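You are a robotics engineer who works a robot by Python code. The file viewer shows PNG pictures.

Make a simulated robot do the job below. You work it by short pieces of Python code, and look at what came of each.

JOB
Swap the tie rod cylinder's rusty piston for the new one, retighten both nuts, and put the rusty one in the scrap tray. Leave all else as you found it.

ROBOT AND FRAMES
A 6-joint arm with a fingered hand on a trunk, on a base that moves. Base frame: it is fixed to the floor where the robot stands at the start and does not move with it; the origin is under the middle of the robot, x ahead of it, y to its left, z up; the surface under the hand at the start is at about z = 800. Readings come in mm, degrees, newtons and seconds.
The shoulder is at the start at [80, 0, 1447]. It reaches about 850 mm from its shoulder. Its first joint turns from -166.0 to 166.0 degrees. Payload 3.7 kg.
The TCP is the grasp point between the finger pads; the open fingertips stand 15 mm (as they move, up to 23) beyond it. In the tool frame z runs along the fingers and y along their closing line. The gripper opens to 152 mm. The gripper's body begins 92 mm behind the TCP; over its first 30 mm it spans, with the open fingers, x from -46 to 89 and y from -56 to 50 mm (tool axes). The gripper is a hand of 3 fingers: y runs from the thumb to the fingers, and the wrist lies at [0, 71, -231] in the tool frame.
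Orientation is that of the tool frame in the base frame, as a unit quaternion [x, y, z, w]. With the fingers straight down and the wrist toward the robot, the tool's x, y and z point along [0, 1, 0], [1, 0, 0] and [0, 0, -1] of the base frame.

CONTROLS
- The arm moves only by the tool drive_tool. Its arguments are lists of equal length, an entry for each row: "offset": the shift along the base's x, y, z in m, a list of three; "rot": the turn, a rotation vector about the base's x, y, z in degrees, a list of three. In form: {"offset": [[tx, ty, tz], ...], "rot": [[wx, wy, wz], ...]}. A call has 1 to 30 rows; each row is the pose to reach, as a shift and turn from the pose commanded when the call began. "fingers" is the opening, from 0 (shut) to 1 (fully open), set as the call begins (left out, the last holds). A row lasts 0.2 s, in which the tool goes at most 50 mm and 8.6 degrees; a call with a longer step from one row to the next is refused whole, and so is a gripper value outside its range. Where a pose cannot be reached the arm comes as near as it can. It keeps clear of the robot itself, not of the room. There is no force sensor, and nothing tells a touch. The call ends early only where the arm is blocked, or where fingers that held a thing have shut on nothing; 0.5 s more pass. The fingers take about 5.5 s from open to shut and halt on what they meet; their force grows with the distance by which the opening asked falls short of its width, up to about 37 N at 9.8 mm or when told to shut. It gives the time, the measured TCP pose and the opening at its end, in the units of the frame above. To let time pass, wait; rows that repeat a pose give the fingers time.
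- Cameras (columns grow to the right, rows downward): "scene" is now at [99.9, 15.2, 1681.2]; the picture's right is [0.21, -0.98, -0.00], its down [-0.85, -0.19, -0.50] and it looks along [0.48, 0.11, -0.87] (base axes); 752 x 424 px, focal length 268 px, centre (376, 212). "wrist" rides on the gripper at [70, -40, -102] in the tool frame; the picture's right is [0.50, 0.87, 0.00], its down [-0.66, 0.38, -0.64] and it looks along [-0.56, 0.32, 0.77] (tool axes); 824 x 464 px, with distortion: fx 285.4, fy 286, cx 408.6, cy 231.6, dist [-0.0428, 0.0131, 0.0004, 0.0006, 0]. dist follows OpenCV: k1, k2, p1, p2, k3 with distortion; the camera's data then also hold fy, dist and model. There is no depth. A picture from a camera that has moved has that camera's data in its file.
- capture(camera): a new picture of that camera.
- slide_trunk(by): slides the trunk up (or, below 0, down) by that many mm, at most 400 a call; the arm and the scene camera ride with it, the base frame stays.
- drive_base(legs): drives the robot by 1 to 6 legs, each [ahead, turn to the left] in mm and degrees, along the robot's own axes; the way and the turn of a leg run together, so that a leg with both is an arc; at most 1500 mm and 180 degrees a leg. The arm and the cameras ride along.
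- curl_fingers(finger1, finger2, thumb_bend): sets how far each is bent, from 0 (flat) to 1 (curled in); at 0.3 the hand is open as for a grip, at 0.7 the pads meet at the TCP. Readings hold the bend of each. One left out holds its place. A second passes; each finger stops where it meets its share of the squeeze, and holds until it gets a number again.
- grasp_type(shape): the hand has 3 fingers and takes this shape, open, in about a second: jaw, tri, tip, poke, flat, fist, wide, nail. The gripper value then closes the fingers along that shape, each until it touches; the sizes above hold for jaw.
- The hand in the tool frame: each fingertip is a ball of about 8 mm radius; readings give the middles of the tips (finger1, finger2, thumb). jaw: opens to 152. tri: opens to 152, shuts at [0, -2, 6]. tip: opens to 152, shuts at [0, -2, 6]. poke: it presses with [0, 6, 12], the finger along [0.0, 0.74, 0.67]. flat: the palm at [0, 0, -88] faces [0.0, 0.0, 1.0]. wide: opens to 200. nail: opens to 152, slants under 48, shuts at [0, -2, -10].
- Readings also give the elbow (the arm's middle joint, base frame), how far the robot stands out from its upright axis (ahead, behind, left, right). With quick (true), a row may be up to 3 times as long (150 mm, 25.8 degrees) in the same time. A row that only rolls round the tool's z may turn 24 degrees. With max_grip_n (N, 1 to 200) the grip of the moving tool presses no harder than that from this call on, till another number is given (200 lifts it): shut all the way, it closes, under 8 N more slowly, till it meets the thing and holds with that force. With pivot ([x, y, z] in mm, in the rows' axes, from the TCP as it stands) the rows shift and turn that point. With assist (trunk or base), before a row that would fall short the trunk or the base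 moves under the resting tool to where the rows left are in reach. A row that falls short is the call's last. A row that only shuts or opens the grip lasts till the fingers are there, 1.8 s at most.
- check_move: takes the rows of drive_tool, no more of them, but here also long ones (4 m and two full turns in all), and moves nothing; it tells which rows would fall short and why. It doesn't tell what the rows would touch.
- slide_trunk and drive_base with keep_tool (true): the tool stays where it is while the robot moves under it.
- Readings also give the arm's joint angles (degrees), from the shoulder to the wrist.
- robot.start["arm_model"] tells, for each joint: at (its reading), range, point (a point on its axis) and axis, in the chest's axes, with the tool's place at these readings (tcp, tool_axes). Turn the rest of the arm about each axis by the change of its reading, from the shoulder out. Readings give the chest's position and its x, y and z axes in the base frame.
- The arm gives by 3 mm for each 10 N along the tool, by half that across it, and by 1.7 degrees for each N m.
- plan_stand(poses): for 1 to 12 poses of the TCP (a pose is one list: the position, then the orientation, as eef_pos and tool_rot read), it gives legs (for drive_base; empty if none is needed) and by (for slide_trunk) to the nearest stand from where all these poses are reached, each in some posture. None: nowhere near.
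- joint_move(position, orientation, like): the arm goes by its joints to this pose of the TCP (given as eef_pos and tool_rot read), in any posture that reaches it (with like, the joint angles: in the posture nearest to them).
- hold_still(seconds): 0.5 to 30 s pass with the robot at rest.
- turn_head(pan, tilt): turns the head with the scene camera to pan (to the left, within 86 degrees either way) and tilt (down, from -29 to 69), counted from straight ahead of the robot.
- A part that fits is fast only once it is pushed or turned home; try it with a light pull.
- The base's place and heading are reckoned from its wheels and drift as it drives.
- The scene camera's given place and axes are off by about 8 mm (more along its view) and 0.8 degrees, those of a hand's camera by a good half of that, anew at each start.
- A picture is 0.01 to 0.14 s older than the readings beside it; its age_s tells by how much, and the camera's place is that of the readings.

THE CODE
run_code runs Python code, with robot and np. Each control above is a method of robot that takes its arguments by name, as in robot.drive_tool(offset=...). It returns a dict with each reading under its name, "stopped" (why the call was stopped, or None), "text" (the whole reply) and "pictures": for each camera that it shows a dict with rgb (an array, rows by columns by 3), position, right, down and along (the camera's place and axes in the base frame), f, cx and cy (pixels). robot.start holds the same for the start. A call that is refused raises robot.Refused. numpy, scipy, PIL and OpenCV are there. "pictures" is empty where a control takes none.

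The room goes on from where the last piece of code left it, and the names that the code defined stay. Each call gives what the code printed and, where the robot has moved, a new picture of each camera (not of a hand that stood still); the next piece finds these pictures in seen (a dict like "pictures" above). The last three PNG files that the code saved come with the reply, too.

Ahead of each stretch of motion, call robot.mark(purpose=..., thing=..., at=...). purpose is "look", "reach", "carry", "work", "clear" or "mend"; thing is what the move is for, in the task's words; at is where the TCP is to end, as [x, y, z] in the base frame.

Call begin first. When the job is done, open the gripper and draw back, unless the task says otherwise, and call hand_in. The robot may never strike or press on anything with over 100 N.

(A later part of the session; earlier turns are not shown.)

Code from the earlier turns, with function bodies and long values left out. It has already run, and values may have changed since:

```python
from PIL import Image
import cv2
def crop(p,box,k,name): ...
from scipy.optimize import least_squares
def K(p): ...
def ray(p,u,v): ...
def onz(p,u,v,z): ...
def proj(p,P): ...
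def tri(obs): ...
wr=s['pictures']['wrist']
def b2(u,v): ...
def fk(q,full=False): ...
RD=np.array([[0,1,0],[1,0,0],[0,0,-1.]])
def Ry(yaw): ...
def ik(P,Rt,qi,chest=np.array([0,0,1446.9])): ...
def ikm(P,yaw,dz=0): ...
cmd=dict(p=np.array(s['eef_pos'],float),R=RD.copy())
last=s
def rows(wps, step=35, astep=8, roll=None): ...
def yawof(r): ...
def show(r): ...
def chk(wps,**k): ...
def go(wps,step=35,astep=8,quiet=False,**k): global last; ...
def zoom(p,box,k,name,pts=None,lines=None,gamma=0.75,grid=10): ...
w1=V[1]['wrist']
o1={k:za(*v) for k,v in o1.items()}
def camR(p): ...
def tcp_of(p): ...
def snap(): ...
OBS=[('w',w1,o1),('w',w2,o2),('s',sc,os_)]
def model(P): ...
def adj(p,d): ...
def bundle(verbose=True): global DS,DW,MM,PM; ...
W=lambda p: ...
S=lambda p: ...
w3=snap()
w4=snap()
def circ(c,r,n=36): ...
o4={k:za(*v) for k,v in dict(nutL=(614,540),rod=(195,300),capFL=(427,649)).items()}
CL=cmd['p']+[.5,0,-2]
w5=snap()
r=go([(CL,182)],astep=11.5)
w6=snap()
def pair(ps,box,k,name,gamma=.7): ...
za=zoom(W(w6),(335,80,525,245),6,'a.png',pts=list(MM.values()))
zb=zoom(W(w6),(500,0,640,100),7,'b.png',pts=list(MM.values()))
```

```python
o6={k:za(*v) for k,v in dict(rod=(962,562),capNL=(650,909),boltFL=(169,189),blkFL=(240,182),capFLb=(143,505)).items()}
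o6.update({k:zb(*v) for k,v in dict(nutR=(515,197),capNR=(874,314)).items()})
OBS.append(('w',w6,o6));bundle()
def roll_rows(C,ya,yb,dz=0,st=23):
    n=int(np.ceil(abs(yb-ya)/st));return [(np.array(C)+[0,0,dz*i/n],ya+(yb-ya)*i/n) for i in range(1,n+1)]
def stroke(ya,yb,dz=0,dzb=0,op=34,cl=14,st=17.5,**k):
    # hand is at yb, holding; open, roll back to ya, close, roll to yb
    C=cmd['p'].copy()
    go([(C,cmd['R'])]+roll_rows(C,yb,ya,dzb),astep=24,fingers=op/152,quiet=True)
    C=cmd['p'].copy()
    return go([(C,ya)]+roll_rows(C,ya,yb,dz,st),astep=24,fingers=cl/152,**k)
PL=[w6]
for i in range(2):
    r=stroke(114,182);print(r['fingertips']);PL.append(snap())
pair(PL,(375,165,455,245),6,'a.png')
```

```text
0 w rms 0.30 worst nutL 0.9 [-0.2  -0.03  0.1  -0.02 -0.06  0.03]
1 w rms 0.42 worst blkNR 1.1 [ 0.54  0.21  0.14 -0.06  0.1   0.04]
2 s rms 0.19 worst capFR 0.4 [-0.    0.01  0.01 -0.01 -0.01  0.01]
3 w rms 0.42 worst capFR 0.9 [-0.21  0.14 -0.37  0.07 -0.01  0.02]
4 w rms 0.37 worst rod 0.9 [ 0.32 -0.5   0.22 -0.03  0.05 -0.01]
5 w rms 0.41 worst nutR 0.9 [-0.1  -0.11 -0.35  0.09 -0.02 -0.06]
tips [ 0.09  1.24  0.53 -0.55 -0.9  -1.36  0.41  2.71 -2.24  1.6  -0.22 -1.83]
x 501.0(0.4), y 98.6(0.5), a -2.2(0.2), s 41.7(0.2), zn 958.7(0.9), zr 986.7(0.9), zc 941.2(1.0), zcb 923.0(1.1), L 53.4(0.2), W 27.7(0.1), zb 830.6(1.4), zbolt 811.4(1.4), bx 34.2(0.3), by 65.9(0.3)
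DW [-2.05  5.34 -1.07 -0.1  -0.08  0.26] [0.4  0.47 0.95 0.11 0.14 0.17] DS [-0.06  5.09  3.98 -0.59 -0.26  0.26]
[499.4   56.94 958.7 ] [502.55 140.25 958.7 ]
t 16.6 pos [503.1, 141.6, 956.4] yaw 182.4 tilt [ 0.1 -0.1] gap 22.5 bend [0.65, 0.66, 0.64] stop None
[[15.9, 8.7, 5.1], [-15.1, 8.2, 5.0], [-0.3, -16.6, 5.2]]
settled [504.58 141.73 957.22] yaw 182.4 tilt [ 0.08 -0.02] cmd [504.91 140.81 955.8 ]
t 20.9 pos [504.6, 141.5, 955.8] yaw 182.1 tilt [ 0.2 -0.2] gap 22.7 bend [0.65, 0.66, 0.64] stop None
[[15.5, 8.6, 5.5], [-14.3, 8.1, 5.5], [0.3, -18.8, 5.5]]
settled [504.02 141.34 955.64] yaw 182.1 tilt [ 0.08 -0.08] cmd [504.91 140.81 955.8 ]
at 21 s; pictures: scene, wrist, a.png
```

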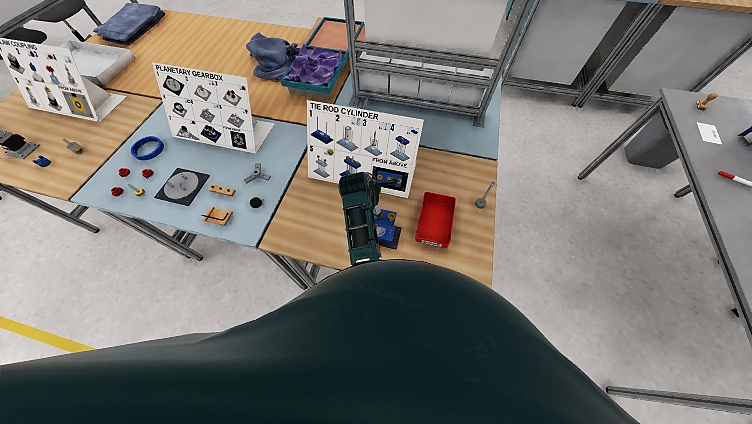

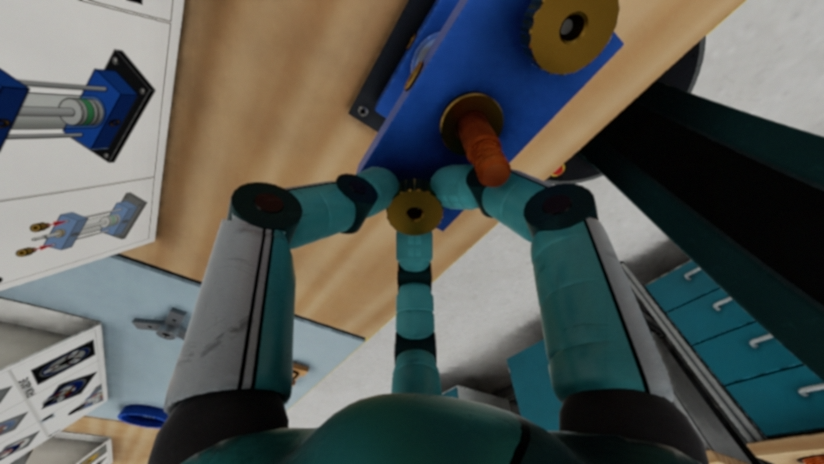

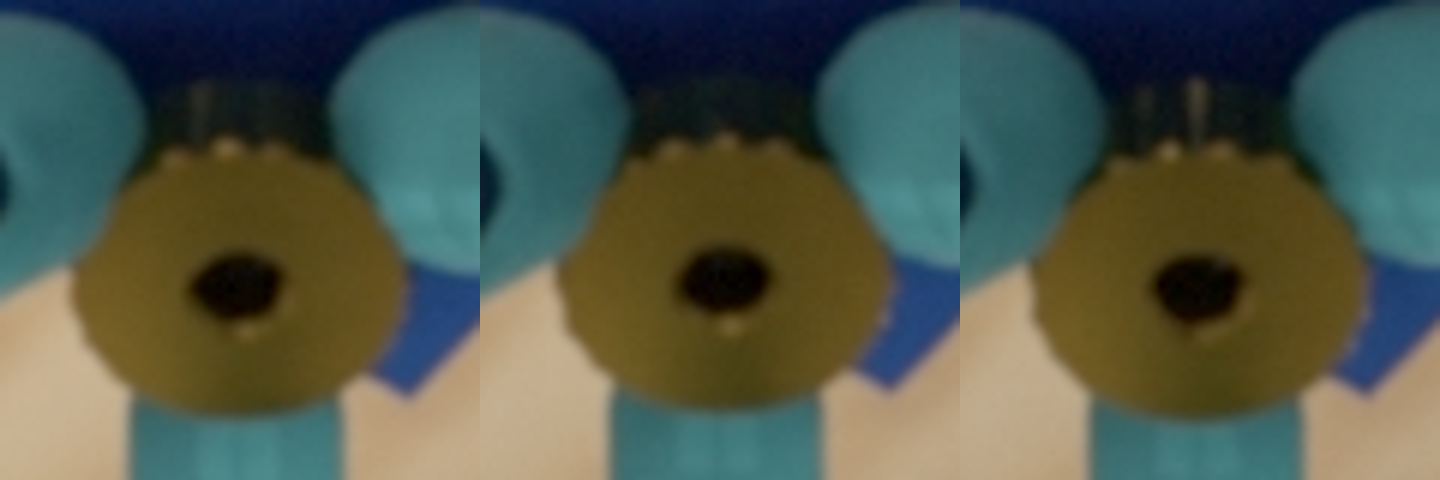

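```python
def track(ref,p,uv,h=7,sr=14):
    u,v=int(round(uv[0])),int(round(uv[1]))
    A=cv2.copyMakeBorder(ref['rgb'].astype(np.float32),40,40,40,40,cv2.BORDER_REPLICATE);B=cv2.copyMakeBorder(p['rgb'].astype(np.float32),40,40,40,40,cv2.BORDER_REPLICATE)
    u+=40;v+=40
    m=cv2.matchTemplate(B[v-h-sr:v+h+sr+1,u-h-sr:u+h+sr+1],A[v-h:v+h+1,u-h:u+h+1],cv2.TM_CCOEFF_NORMED)
    j,i=np.unravel_index(m[1:-1,1:-1].argmax(),(2*sr-1,2*sr-1));j+=1;i+=1
    sub=lambda a,b,c:.5*(a-c)/(a-2*b+c)
    return np.array(uv)+[i-sr+sub(*m[j,i-1:i+2]),j-sr+sub(*m[j-1:j+2,i])],m[j,i]
def reg(p,o,pri=(1.5,.15)):
    q=W(p);X=np.array([MM[k] for k in o]);U=np.array(list(o.values()))
    r=least_squares(lambda d:np.r_[(proj(adj(q,d),X)-U).ravel()/.5,d[:3]/pri[0],d[3:]/pri[1]],np.zeros(6),loss='soft_l1')
    return adj(q,r.x)
def hole(p,uv=(414,211),sr=12):
    g=cv2.GaussianBlur(p['rgb'][...,0].astype(np.float32),(0,0),1)
    d=cv2.GaussianBlur(g,(0,0),9)-cv2.GaussianBlur(g,(0,0),3)
    u,v=int(uv[0]),int(uv[1]);w=d[v-sr:v+sr+1,u-sr:u+sr+1];j,i=np.unravel_index(w.argmax(),w.shape);u+=i-sr;v+=j-sr
    w=g[v-10:v+11,u-12:u+13];m=np.clip((np.median(w)+w.min())/2+5-w,0,10)
    yy,xx=np.mgrid[v-10:v+11,u-12:u+13]
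    return np.array([(m*xx).sum(),(m*yy).sum()])/m.sum()
def zaxis(q,uv,xy):
    o,d=ray(q,*uv);t=((np.array(xy[:2])-o[:2])@d[:2])/(d[:2]@d[:2]);X=o+t*d
    return X[2],np.cross(np.r_[d[:2]/np.linalg.norm(d[:2]),0],np.r_[X[:2]-xy[:2],0])[2]
def nutz(p,ref,oref,name):
    o={}
    for k,uv in oref.items():
        pr=np.array(uv)+proj(W(p),MM[k])[0]-proj(W(ref),MM[k])[0]
        t,sc_=track(ref,p,uv,h=dict(rod=18,nutR=14,nutL=14).get(k,6))
        if sc_>.85 and np.linalg.norm(t-pr)<12:o[k]=t
    q=reg(p,o);h=hole(p);z,e=zaxis(q,h,MM[name])
    return round(z-PM['zn'],2),round(e,2),h.round(1),len(o)
oL={k:o6[k] for k in ('rod','capNL','boltFL','blkFL','nutR','capNR')}
for p in PL: print(nutz(p,w6,oL,'nutL'))
cap=lambda:robot.capture(camera='wrist')['pictures']['wrist']
turned=204;zprev=nutz(PL[-1],w6,oL,'nutL')[0]
def stroke2(C0,C1,ya,yb,op=32,cl=17,st=24,**k):
    C=cmd['p'].copy();M=cmd['R']@RD.T;yc=np.degrees(np.arctan2(M[1,0],M[0,0]))%360
    n=int(np.ceil(abs(yc-ya)/24))
    go([(C,cmd['R'])]+[(C+(C0-C)*i/n,yc+(ya-yc)*i/n) for i in range(1,n+1)],astep=24,fingers=op/152,quiet=True)
    return go([(C0,ya)]+roll_rows(C0,ya,yb,C1[2]-C0[2],st),astep=24,fingers=cl/152,quiet=True,**k)
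for i in range(3):
    C0=CL+[-.4,-.3,.5+zprev]
    r=stroke2(C0,C0+[0,0,1.5],112,183.7);turned+=71.7
    PL.append(cap());m=nutz(PL[-1],w6,oL,'nutL');print(r['clock'],turned,m,r['finger_gap'],r['eef_pos'])
    if m[0]-zprev>.9 or r['stopped']: break
    zprev=m[0]
pair(PL[-3:],(375,165,455,245),6,'a.png')
```

```text
(np.float64(0.34), np.float64(-0.03), array([414.1, 212.3]), 6)
(np.float64(0.37), np.float64(0.14), array([415.3, 211.2]), 6)
(np.float64(0.64), np.float64(0.07), array([414.1, 212.6]), 6)
24.7 275.7 (np.float64(1.03), np.float64(0.01), array([414.4, 211.8]), 6) 24.6 [504.6, 140.6, 956.9]
28.4 347.4 (np.float64(0.86), np.float64(0.1), array([414.5, 211.1]), 6) 23.3 [504.3, 140.7, 957.0]
32.3 419.09999999999997 (np.float64(1.19), np.float64(0.13), array([414.9, 210.9]), 6) 23.1 [504.2, 141.7, 958.7]
at 32 s; pictures: scene, wrist, a.png
```

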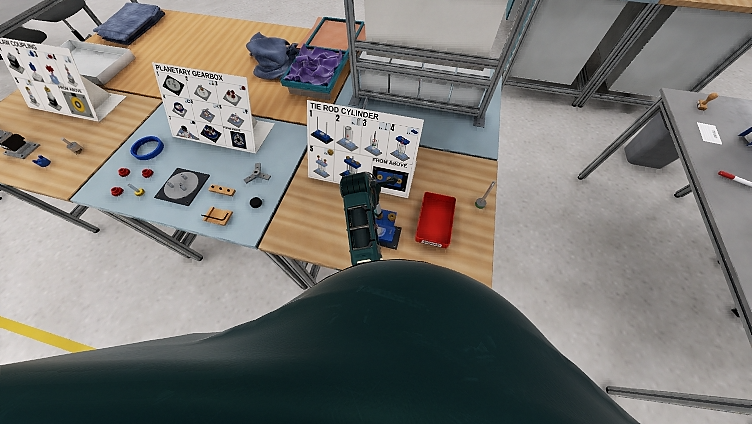

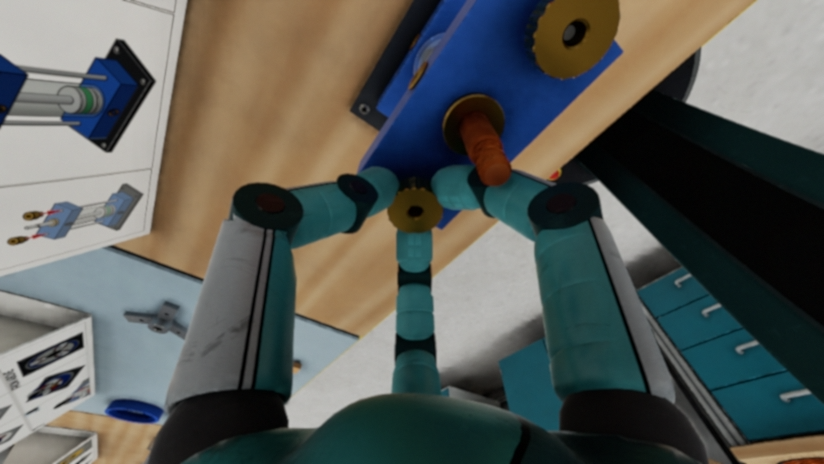

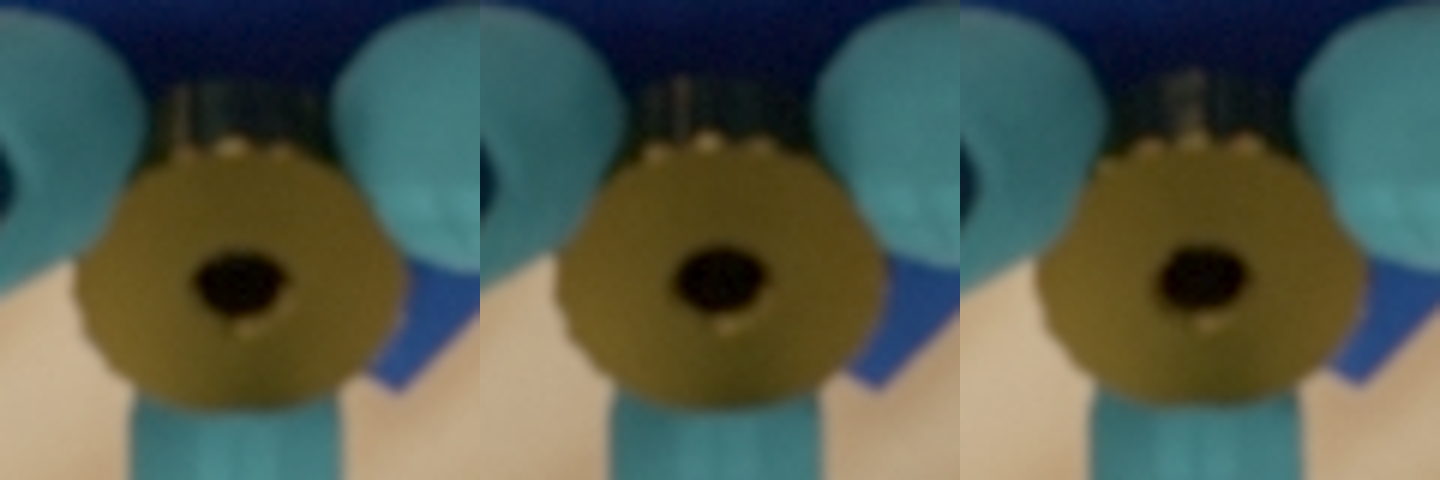

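```python
for i in range(10):
    C0=CL+[-.4,-.3,.5+turned/360]
    r=stroke2(C0,C0+[0,0,1.8],112,183.7);turned+=71.7
    PL.append(cap());m=nutz(PL[-1],w6,oL,'nutL');print(r['clock'],round(turned),m,r['finger_gap'],r['eef_pos'])
    if abs(m[0]-turned/360)>.75 or r['stopped']: break
pair(PL[-3:],(375,165,455,245),6,'a.png')
```

```text
36.3 491 (np.float64(1.37), np.float64(0.09), array([414.5, 211.4]), 6) 22.9 [504.2, 141.6, 958.4]
40.1 562 (np.float64(1.5), np.float64(0.19), array([414.5, 211.2]), 6) 23.9 [504.4, 141.2, 957.8]
44.0 634 (np.float64(1.47), np.float64(0.19), array([414.8, 211. ]), 6) 23.8 [504.6, 141.8, 958.1]
48.0 706 (np.float64(1.7), np.float64(0.09), array([415. , 211.5]), 6) 24.6 [502.7, 140.9, 957.1]
51.7 778 (np.float64(1.86), np.float64(0.15), array([414.5, 211.1]), 6) 24.3 [504.7, 141.2, 959.2]
55.7 849 (np.float64(1.9), np.float64(0.17), array([414.3, 210.7]), 6) 22.3 [504.5, 141.1, 960.3]
59.6 921 (np.float64(2.14), np.float64(0.14), array([413.5, 211.1]), 6) 24.2 [504.2, 141.0, 958.8]
63.2 993 (np.float64(2.36), np.float64(0.15), array([414.2, 211.7]), 6) 23.4 [504.6, 140.9, 958.8]
67.1 1064 (np.float64(2.29), np.float64(0.25), array([413.9, 211.1]), 6) 25.1 [504.1, 143.0, 960.2]
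70.5 1136 (np.float64(2.41), np.float64(0.26), array([415.8, 208.5]), 6) 29.2 [503.6, 143.2, 959.3]
at 71 s; pictures: scene, wrist, a.png
```

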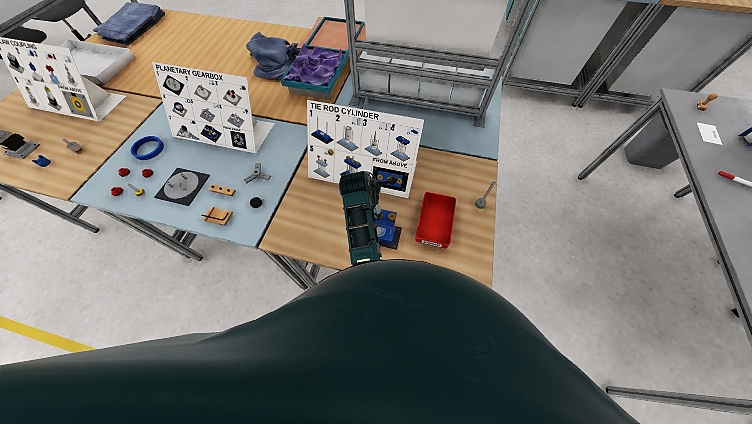

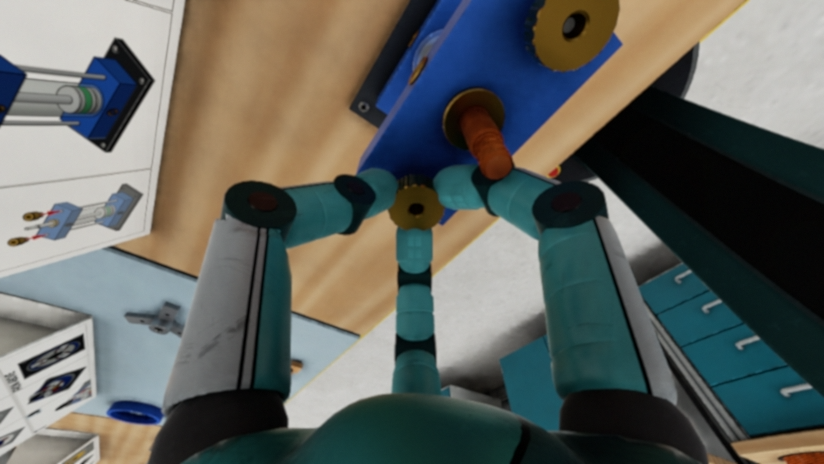

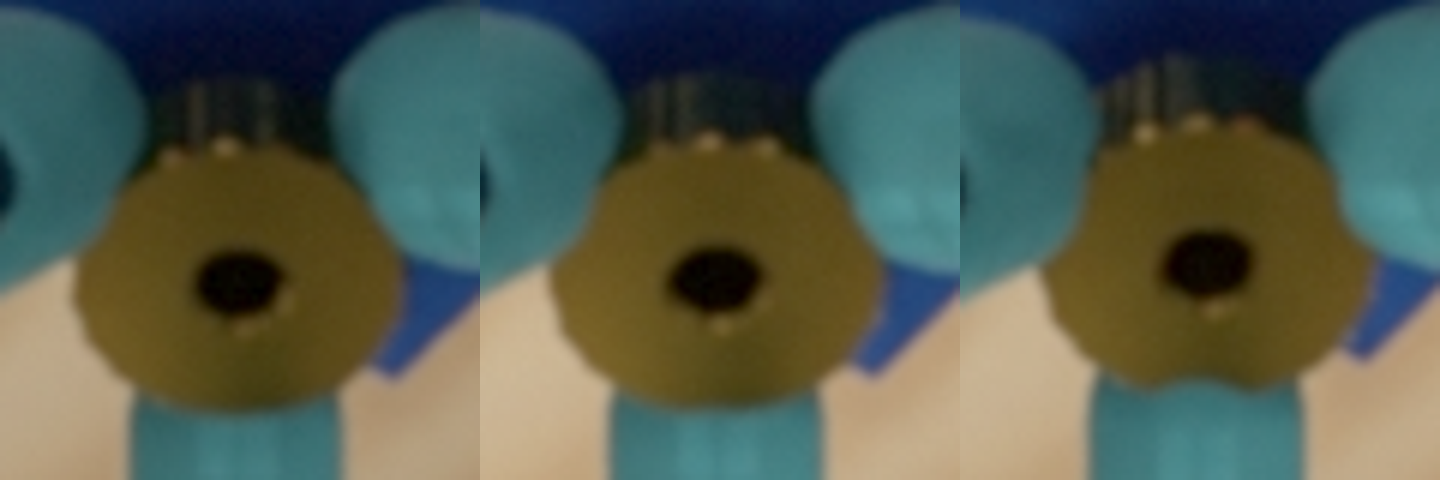

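```python
print(last['text'])
pair([w5,PL[-3],PL[-1]],(330,150,510,300),3,'a.png')
q=reg(w6,o6)
za=zoom(q,(515,0,630,85),9,'b.png',lines=[circ(MM['nutR'],12.5),circ(MM['nutR'],3.2),circ(MM['nutR']-[0,0,6],2.2),circ(MM['nutR']-[0,0,10],12.5)])
q=reg(w1,o1)
za=zoom(q,(470,140,600,300),7,'c.png',lines=[circ(MM['nutR'],12.5),circ(MM['tieR'],2.5),circ(MM['nutR']-[0,0,10],12.5)])
```

```text
clock: 70.5
eef_pos: [503.6, 143.2, 959.3]
tool_rot: [0.729, -0.685, 0.0, 0.001]
finger_gap: 29.2
shape: jaw
bend: [0.65, 0.68, 0.63]
fingertips: [[16.2, 8.2, 4.1], [-14.1, 8.1, 2.7], [0.2, -18.0, 2.9]]
joint angles: [-21.4, 14.2, 0.0, 91.2, -12.5, -67.3, -161.3]
elbow: [189.7, 42.7, 1155.5]
joints allow a turn about the tool's z of: [100.0, 0.0]
trunk travel left (down, up): [-838.0, 2.0]
robot x, y, heading: [-3.0, -1.2, -0.1]
stands out: [571.0, 268.0, 304.0, 304.0]
chest position: [0.8, 0.8, 1477.2]
chest axes: [[1.0, 0.0004, -0.0003], [-0.0004, 1.0, -0.0007], [0.0003, 0.0007, 1.0]]
head pan, tilt: [12.3, 60.3]
at 71 s; pictures: a.png, b.png, c.png
```

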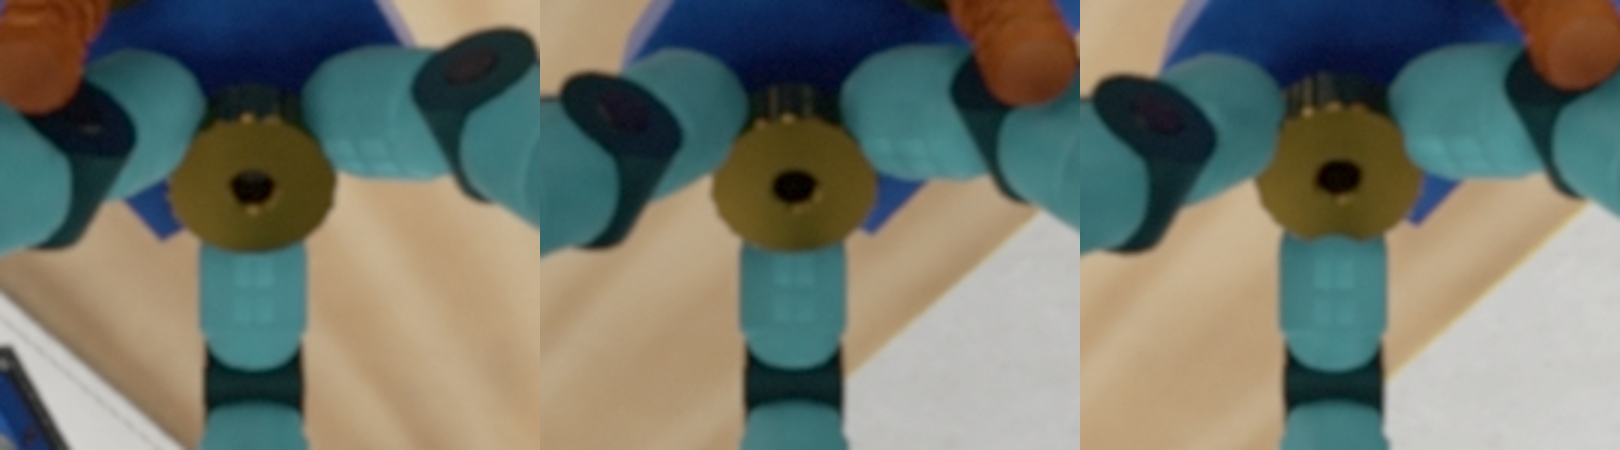

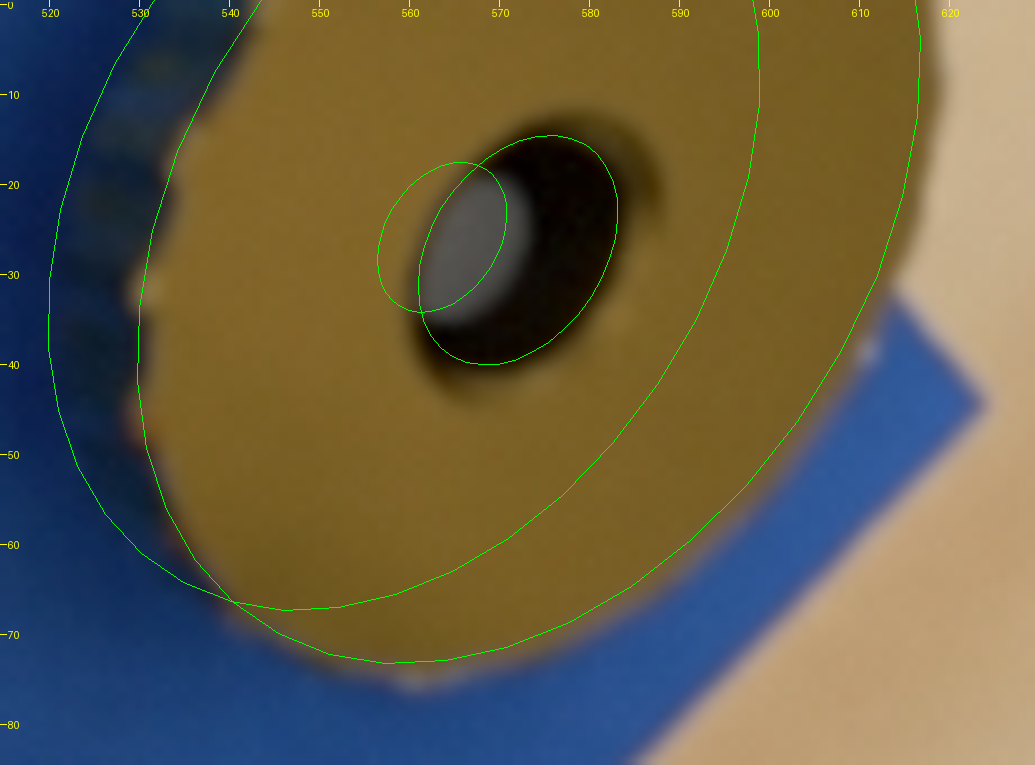

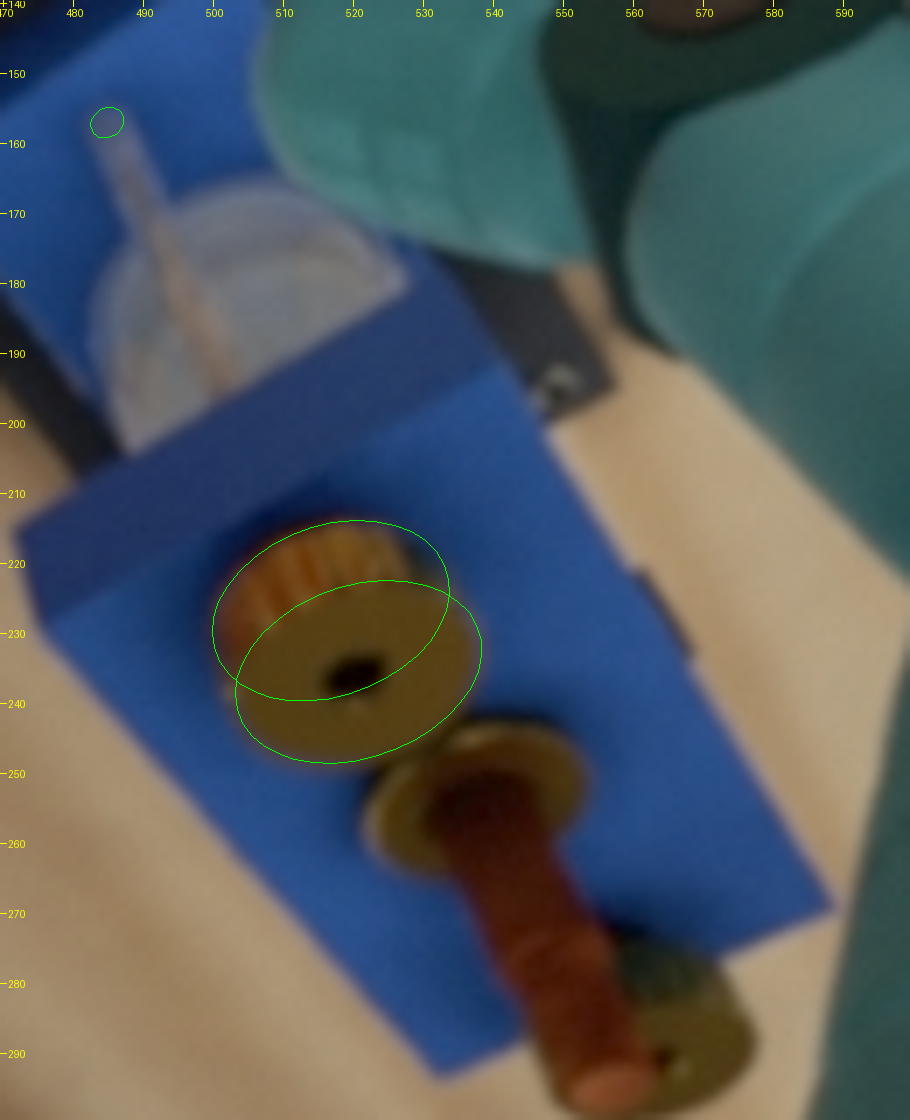

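```python
CL=np.array([504.7,140.0,955.8]);zest=2.4
def unscrew(n):
    global turned,zest
    for i in range(n):
        C0=CL+[0,0,zest-.5]
        r=stroke2(C0,C0+[0,0,2.0],112,183.7);turned+=71.7
        PL.append(cap());m=nutz(PL[-1],w6,oL,'nutL');print(r['clock'],round(turned),*m,r['finger_gap'],r['eef_pos'])
        if abs(m[0]-zest-.15)>.7 or r['stopped']: break
        zest=.5*(zest+.15)+.5*m[0]
    pair(PL[-3:],(375,165,455,245),6,'a.png')
unscrew(6)
```

```text
73.4 1208 2.63 0.25 [414.3 212.2] 6 30.1 [504.5, 140.8, 958.5]
76.2 1280 2.98 0.1 [413.9 212.6] 6 29.6 [504.5, 140.6, 958.6]
78.8 1351 3.09 0.16 [413.9 212.7] 6 29.9 [504.9, 139.6, 958.7]
81.6 1423 2.84 -0.0 [413.9 211.9] 6 30.4 [504.9, 139.8, 959.2]
84.5 1495 2.47 0.28 [414.6 210.5] 6 29.7 [504.1, 142.0, 959.2]
87.3 1566 2.75 0.08 [413.6 211.6] 6 30.7 [504.6, 140.5, 959.3]
at 87 s; pictures: scene, wrist, a.png
```

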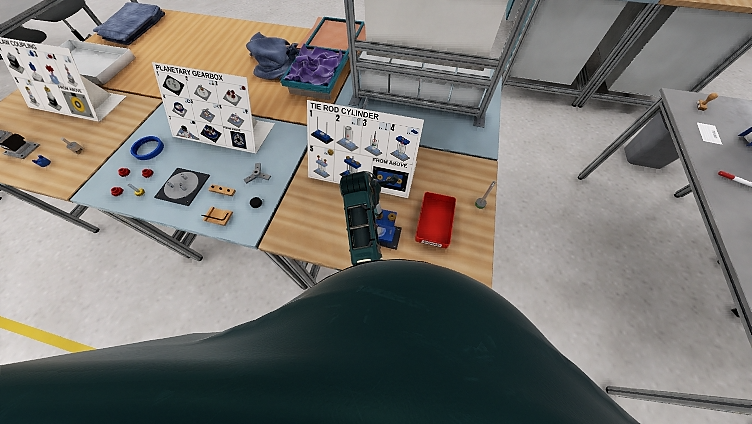

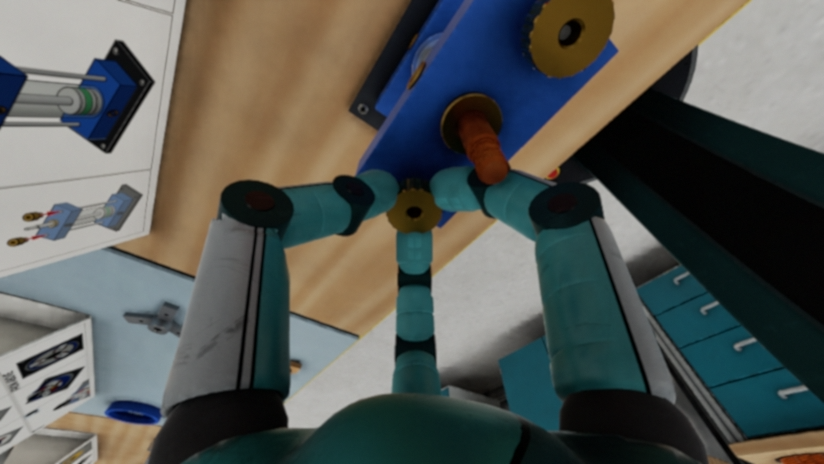

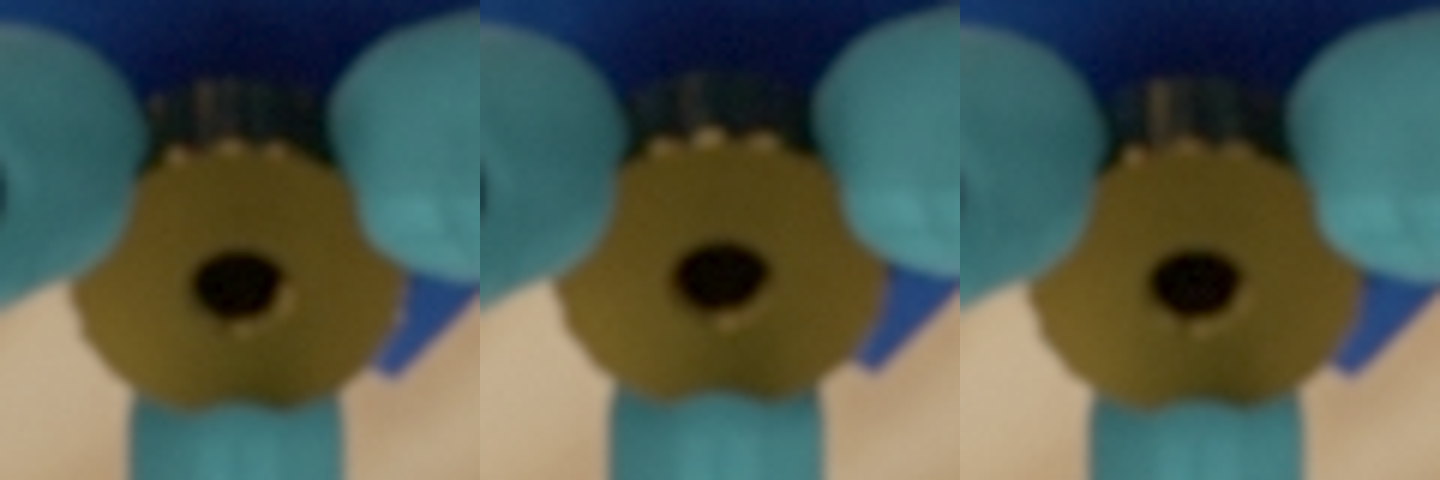

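```python
print(last['bend'],last['fingertips'])
C=cmd['p'].copy();C0=CL+[0,0,1.2]
r=go([(C,183.7)]+[(C+(C0-C)*i/3,183.7-23.9*i) for i in (1,2,3)],astep=24,fingers=38/152);print(r['fingertips']);pa=cap()
r=go([(C0,112)]+roll_rows(C0,112,183.7,2.0,24),astep=24,fingers=17/152);print(r['fingertips']);PL.append(cap())
print(nutz(PL[-1],w6,oL,'nutL'),hole(pa))
pair([w4,pa,PL[-1]],(355,155,475,255),4,'a.png')
```

```text
[0.66, 0.67, 0.62] [[15.6, 9.0, 3.4], [-14.7, 9.1, 4.3], [0.5, -18.1, 1.4]]
t 89.6 pos [504.3, 139.8, 957.3] yaw 111.8 tilt [ 0.1 -0.1] gap 36.3 bend [0.64, 0.64, 0.61] stop None
[[17.6, 11.1, 4.3], [-17.9, 10.3, 3.8], [0.0, -19.4, 0.8]]
t 91.1 pos [504.2, 140.7, 957.5] yaw 184.0 tilt [ 0.3 -0.2] gap 32.9 bend [0.66, 0.67, 0.62] stop None
[[14.7, 9.9, 2.8], [-14.5, 8.7, 2.7], [-0.2, -17.9, 1.9]]
(np.float64(3.48), np.float64(0.22), array([414.7, 214.2]), 6) [415.96 214.38]
at 91 s; pictures: scene, wrist, a.png
```

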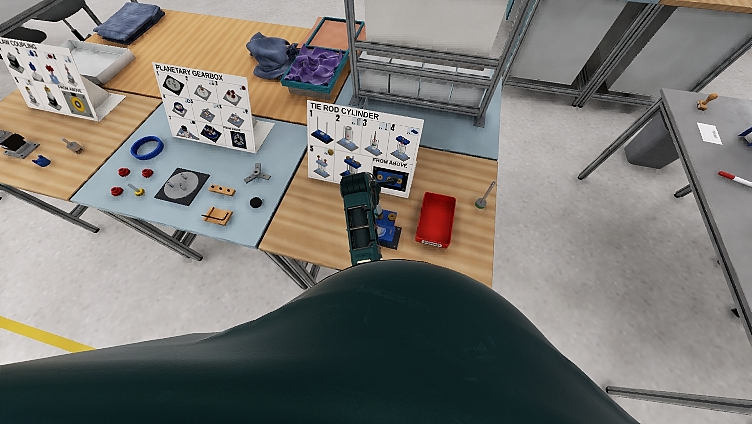

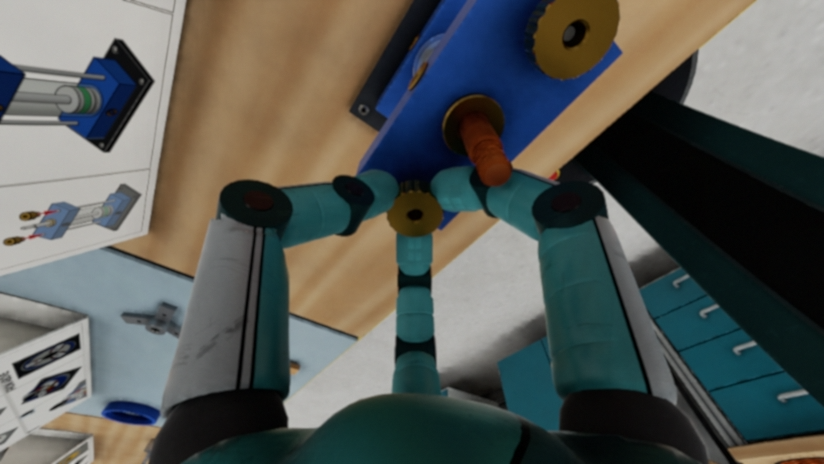

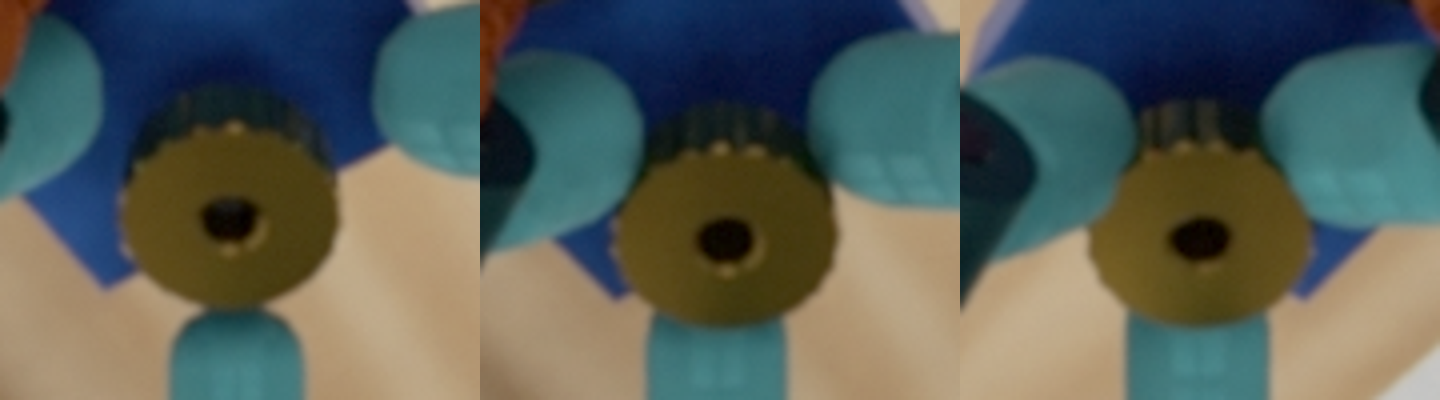

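```python
C=cmd['p'].copy();C0=CL+[0,0,2.2]
r=go([(C,183.7)]+[(C+(C0-C)*i/3,183.7-23.9*i) for i in (1,2,3)],astep=24,fingers=52/152);print(r['fingertips']);pa=cap()
o5={k:track(w4,w5,uv,h=dict(rod=18,nutR=14).get(k,6))[0] for k,uv in o4.items() if k!='nutL'}
print(nutz(w5,w5,o5,'nutL'),nutz(pa,w5,o5,'nutL'))
```

```text
t 93.2 pos [504.1, 142.3, 958.8] yaw 111.8 tilt [ 0.3 -0.2] gap 52.5 bend [0.57, 0.57, 0.56] stop None
[[29.1, 16.8, 6.0], [-30.2, 17.0, 6.2], [0.3, -33.9, 6.4]]
(np.float64(0.19), np.float64(-0.32), array([413.7, 212.1]), 5) (np.float64(2.6), np.float64(-0.52), array([414.5, 211.9]), 4)
at 93 s; pictures: scene, wrist
```

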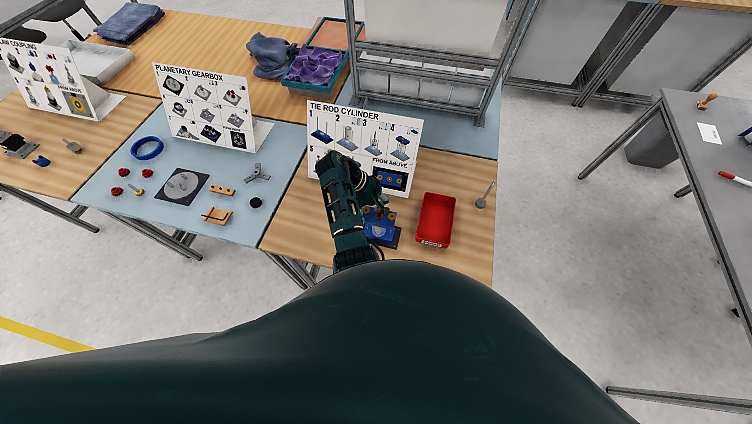

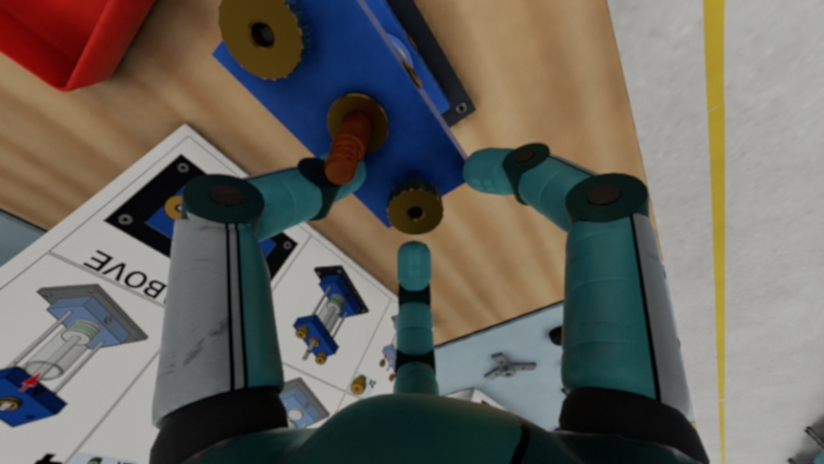

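```python
C0=CL+[0,0,1.2]
r=go([(C0,112),(C0,112)]+roll_rows(C0,112,148,6,12),astep=24,fingers=15/152,max_grip_n=15);print(r['fingertips'])
pb=snap();print(hole(pb))
```

```text
Traceback (most recent call last):
  File "code28", line 3, in <module>
    r=go([(C0,112),(C0,112)]+roll_rows(C0,112,148,6,12),astep=24,fingers=15/152,max_grip_n=15);print(r['fingertips'])
  File "code4", line 38, in go
    r=robot.drive_tool(offset=off,rot=rot,**k);last=r
Refused: row 3 steps farther than a row can; nothing moved
at 93 s; pictures: scene, wrist
```

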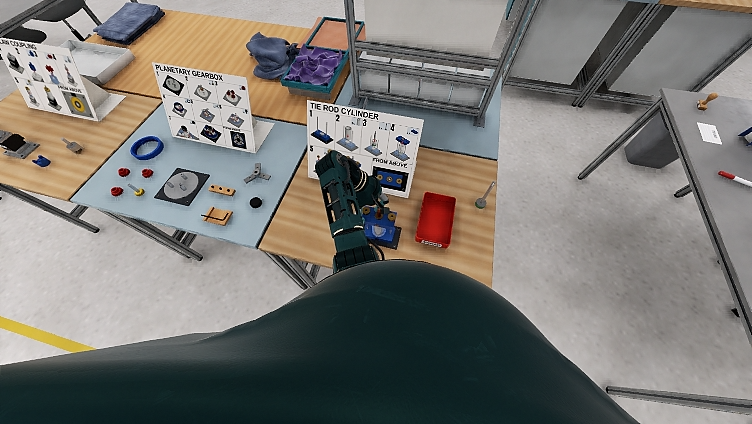

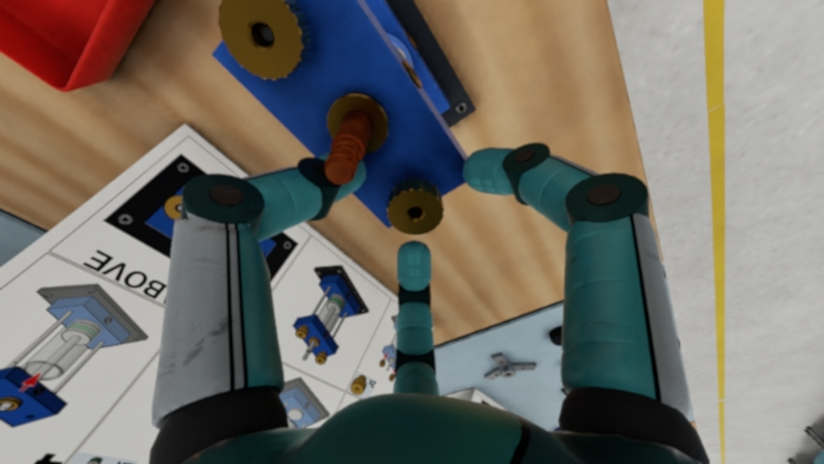

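```python
r=go([(C0,112),(C0,112)],fingers=15/152,max_grip_n=15);print(r['fingertips']);pb0=cap();print(hole(pb0))
r=go([(C0+[0,0,6],146)],astep=8.5);print(r['fingertips'])
pb=snap();print(hole(pb))
pair([pb0,pb],(355,155,475,255),6,'a.png')
```

```text
t 94.1 pos [503.8, 140.0, 956.1] yaw 112.0 tilt [-0.1 -0.2] gap 24.2 bend [0.65, 0.65, 0.64] stop None
[[16.0, 9.5, 4.2], [-17.2, 10.4, 6.5], [0.2, -19.1, 5.3]]
[414.57 215.07]
t 95.4 pos [504.8, 140.7, 959.1] yaw 146.0 tilt [-0.  -0.4] gap 23.4 bend [0.65, 0.65, 0.64] stop None
[[16.0, 9.5, 4.2], [-15.5, 9.6, 4.7], [-0.2, -17.8, 4.6]]
settled [503.04 139.53 959.1 ] yaw 145.9 tilt [-0.22 -0.27] cmd [504.7 140.  963. ]
[414.65 213.13]
at 95 s; pictures: scene, wrist, a.png
```

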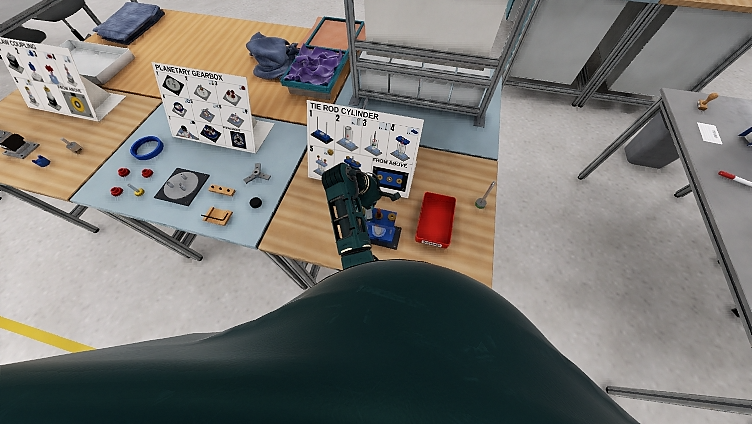

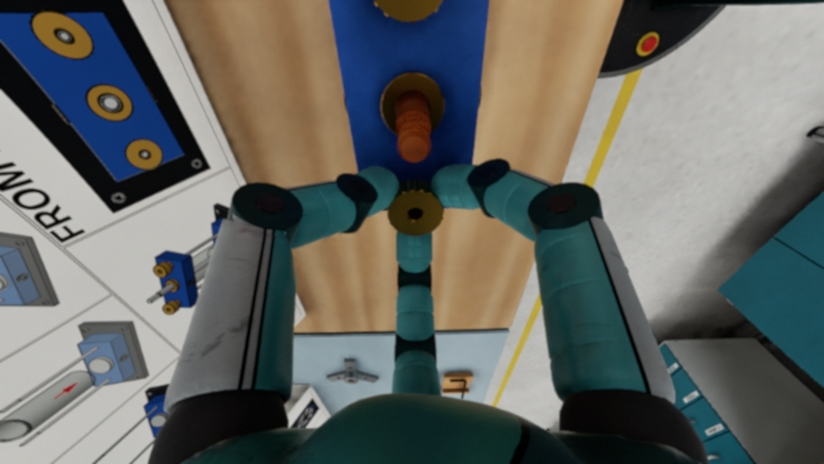

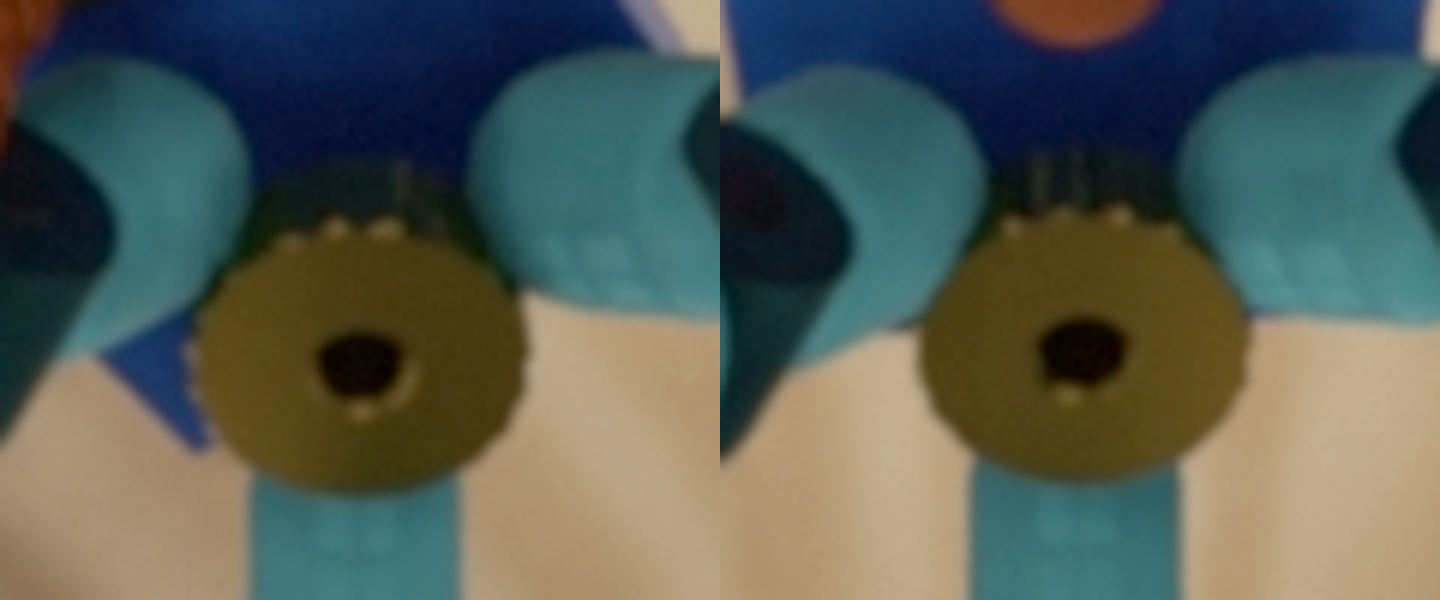

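```python
r=go(roll_rows(cmd['p'],146,183.7,-1.8,24),astep=24);PL.append(cap());print(*nutz(PL[-1],w6,oL,'nutL'))
def back(C0,ya,op):
    C=cmd['p'].copy();M=cmd['R']@RD.T;yc=np.degrees(np.arctan2(M[1,0],M[0,0]))%360
    n=max(int(np.ceil(abs(yc-ya)/24)),int(np.ceil(np.linalg.norm(C0-C)/.95)))
    return go([(C,cmd['R'])]+[(C+(C0-C)*i/n,yc+(ya-yc)*i/n) for i in range(1,n+1)],astep=24,fingers=op/152,quiet=True)
def fwd(ya,yb,dz,cl=17,st=24,**k):
    C0=cmd['p'].copy()
    return go([(C0,ya)]+roll_rows(C0,ya,yb,dz,st),astep=24,fingers=cl/152,quiet=True,**k)
tr=lambda r:np.linalg.norm(np.array(r['fingertips'])[:,:2],axis=1).round(1)
zest=2.9;nst=0
def unscrew(n):
    global nst,zest
    for i in range(n):
        r0=back(CL+[0,0,zest-1],112,42);m0=nutz(cap(),w5,o5,'nutL')
        r=fwd(112,183.7,2.7);nst+=1
        PL.append(cap());m=nutz(PL[-1],w6,oL,'nutL');print(r['clock'],nst,'open',tr(r0),m0[0],'| held',*m,r['finger_gap'],round(cmd['p'][2]-r['eef_pos'][2],1))
        if m[0]-m0[0]>1.6 or r['stopped']: break
        zest=.5*(zest+.2)+.5*(m0[0]+.2)
    pair(PL[-3:],(375,165,455,245),6,'a.png')
unscrew(4)
```

```text
t 96.3 pos [505.0, 141.1, 959.0] yaw 183.7 tilt [ 0.1 -0.2] gap 22.8 bend [0.65, 0.65, 0.64] stop None
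3.36 0.0 [415.6 213.3] 6
100.8 1 open [29.1 28.6 28.9] 2.62 | held 3.66 0.12 [415.2 213.3] 6 22.3 1.3
104.8 2 open [30.3 28.5 28.6] 2.92 | held 4.02 0.16 [414.9 214. ] 6 23.8 1.3
108.8 3 open [29.  28.8 29.5] 3.22 | held 6.52 0.01 [415.1 214.9] 5 22.9 -1.1
at 109 s; pictures: scene, wrist, a.png
```

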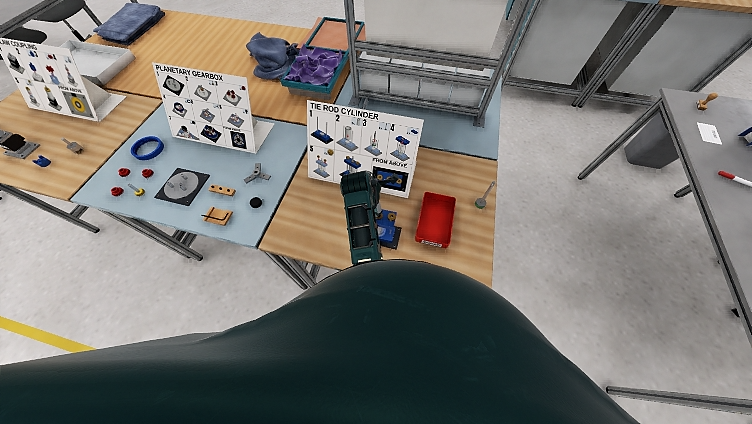

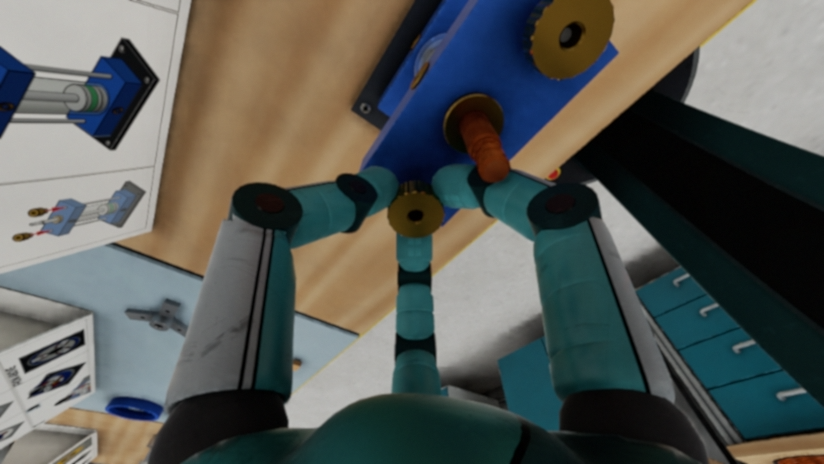

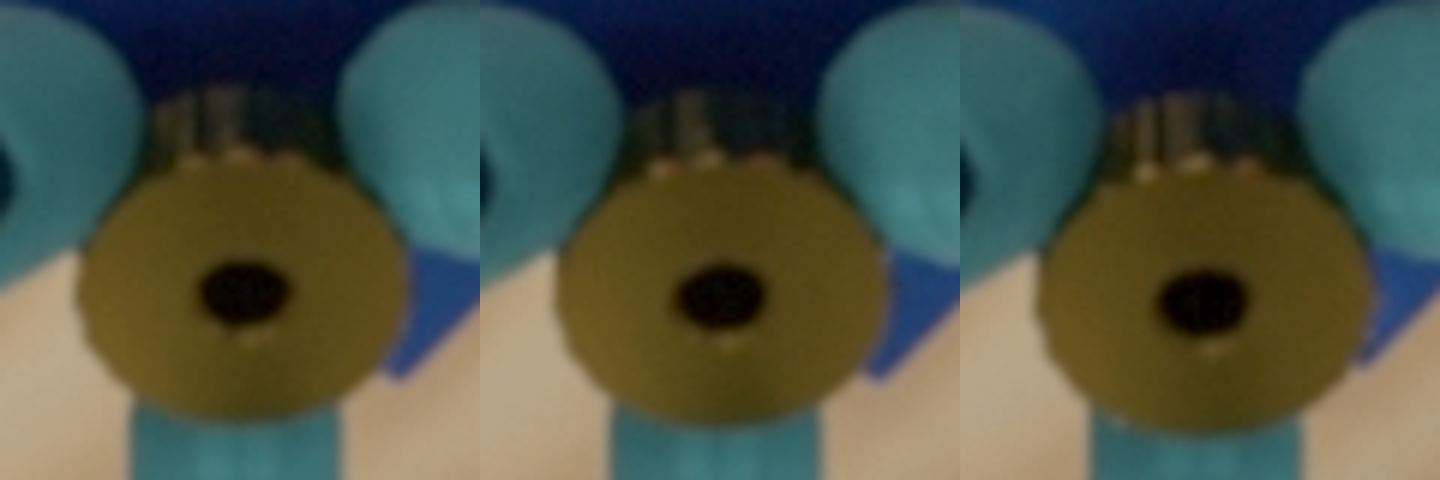

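```python
print('front edge',[onz(W(w3),u,v,803) for u,v in [(581,0),(599,175)]],[onz(W(w1),u,v,803) for u,v in [(613,0),(660,165)]])
print('right edge',[onz(W(wr),u,v,803) for u,v in [(228,210),(575,347)]], 'front',onz(W(wr),150,50,803))
for bk in (0,45):
  for P in ([410,260],[420,280],[430,-70],[430,-220]):
    print(bk,P,[(y,round(ikm([P[0]+bk,P[1],817],y,30)[1])) for y in (90,105,120,135,150,165,184,200)])
```

```text
front edge [array([343.93, 142.27, 803.  ]), array([353.03, 320.49, 803.  ])] [array([338.83,  22.04, 803.  ]), array([347.78, 223.69, 803.  ])]
right edge [array([ 402.78, -301.89,  803.  ]), array([ 925.74, -315.65,  803.  ])] front [ 335.41 -184.18  803.  ]
0 [410, 260] [(90, 23), (105, 14), (120, 4), (135, 0), (150, 0), (165, 0), (184, 0), (200, 0)]
0 [420, 280] [(90, 36), (105, 27), (120, 17), (135, 6), (150, 0), (165, 0), (184, 0), (200, 0)]
0 [430, -70] [(90, 0), (105, 0), (120, 0), (135, 0), (150, 0), (165, 1), (184, 65), (200, 115)]
0 [430, -220] [(90, 0), (105, 0), (120, 0), (135, 0), (150, 22), (165, 74), (184, 41), (200, 31)]
45 [410, 260] [(90, 43), (105, 34), (120, 23), (135, 12), (150, 1), (165, 0), (184, 0), (200, 0)]
45 [420, 280] [(90, 56), (105, 47), (120, 36), (135, 25), (150, 14), (165, 4), (184, 0), (200, 0)]
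45 [430, -70] [(90, 0), (105, 0), (120, 0), (135, 0), (150, 0), (165, 0), (184, 63), (200, 115)]
45 [430, -220] [(90, 0), (105, 0), (120, 0), (135, 0), (150, 10), (165, 51), (184, 19), (200, 10)]
at 109 s; pictures: none, as the robot has not moved
```

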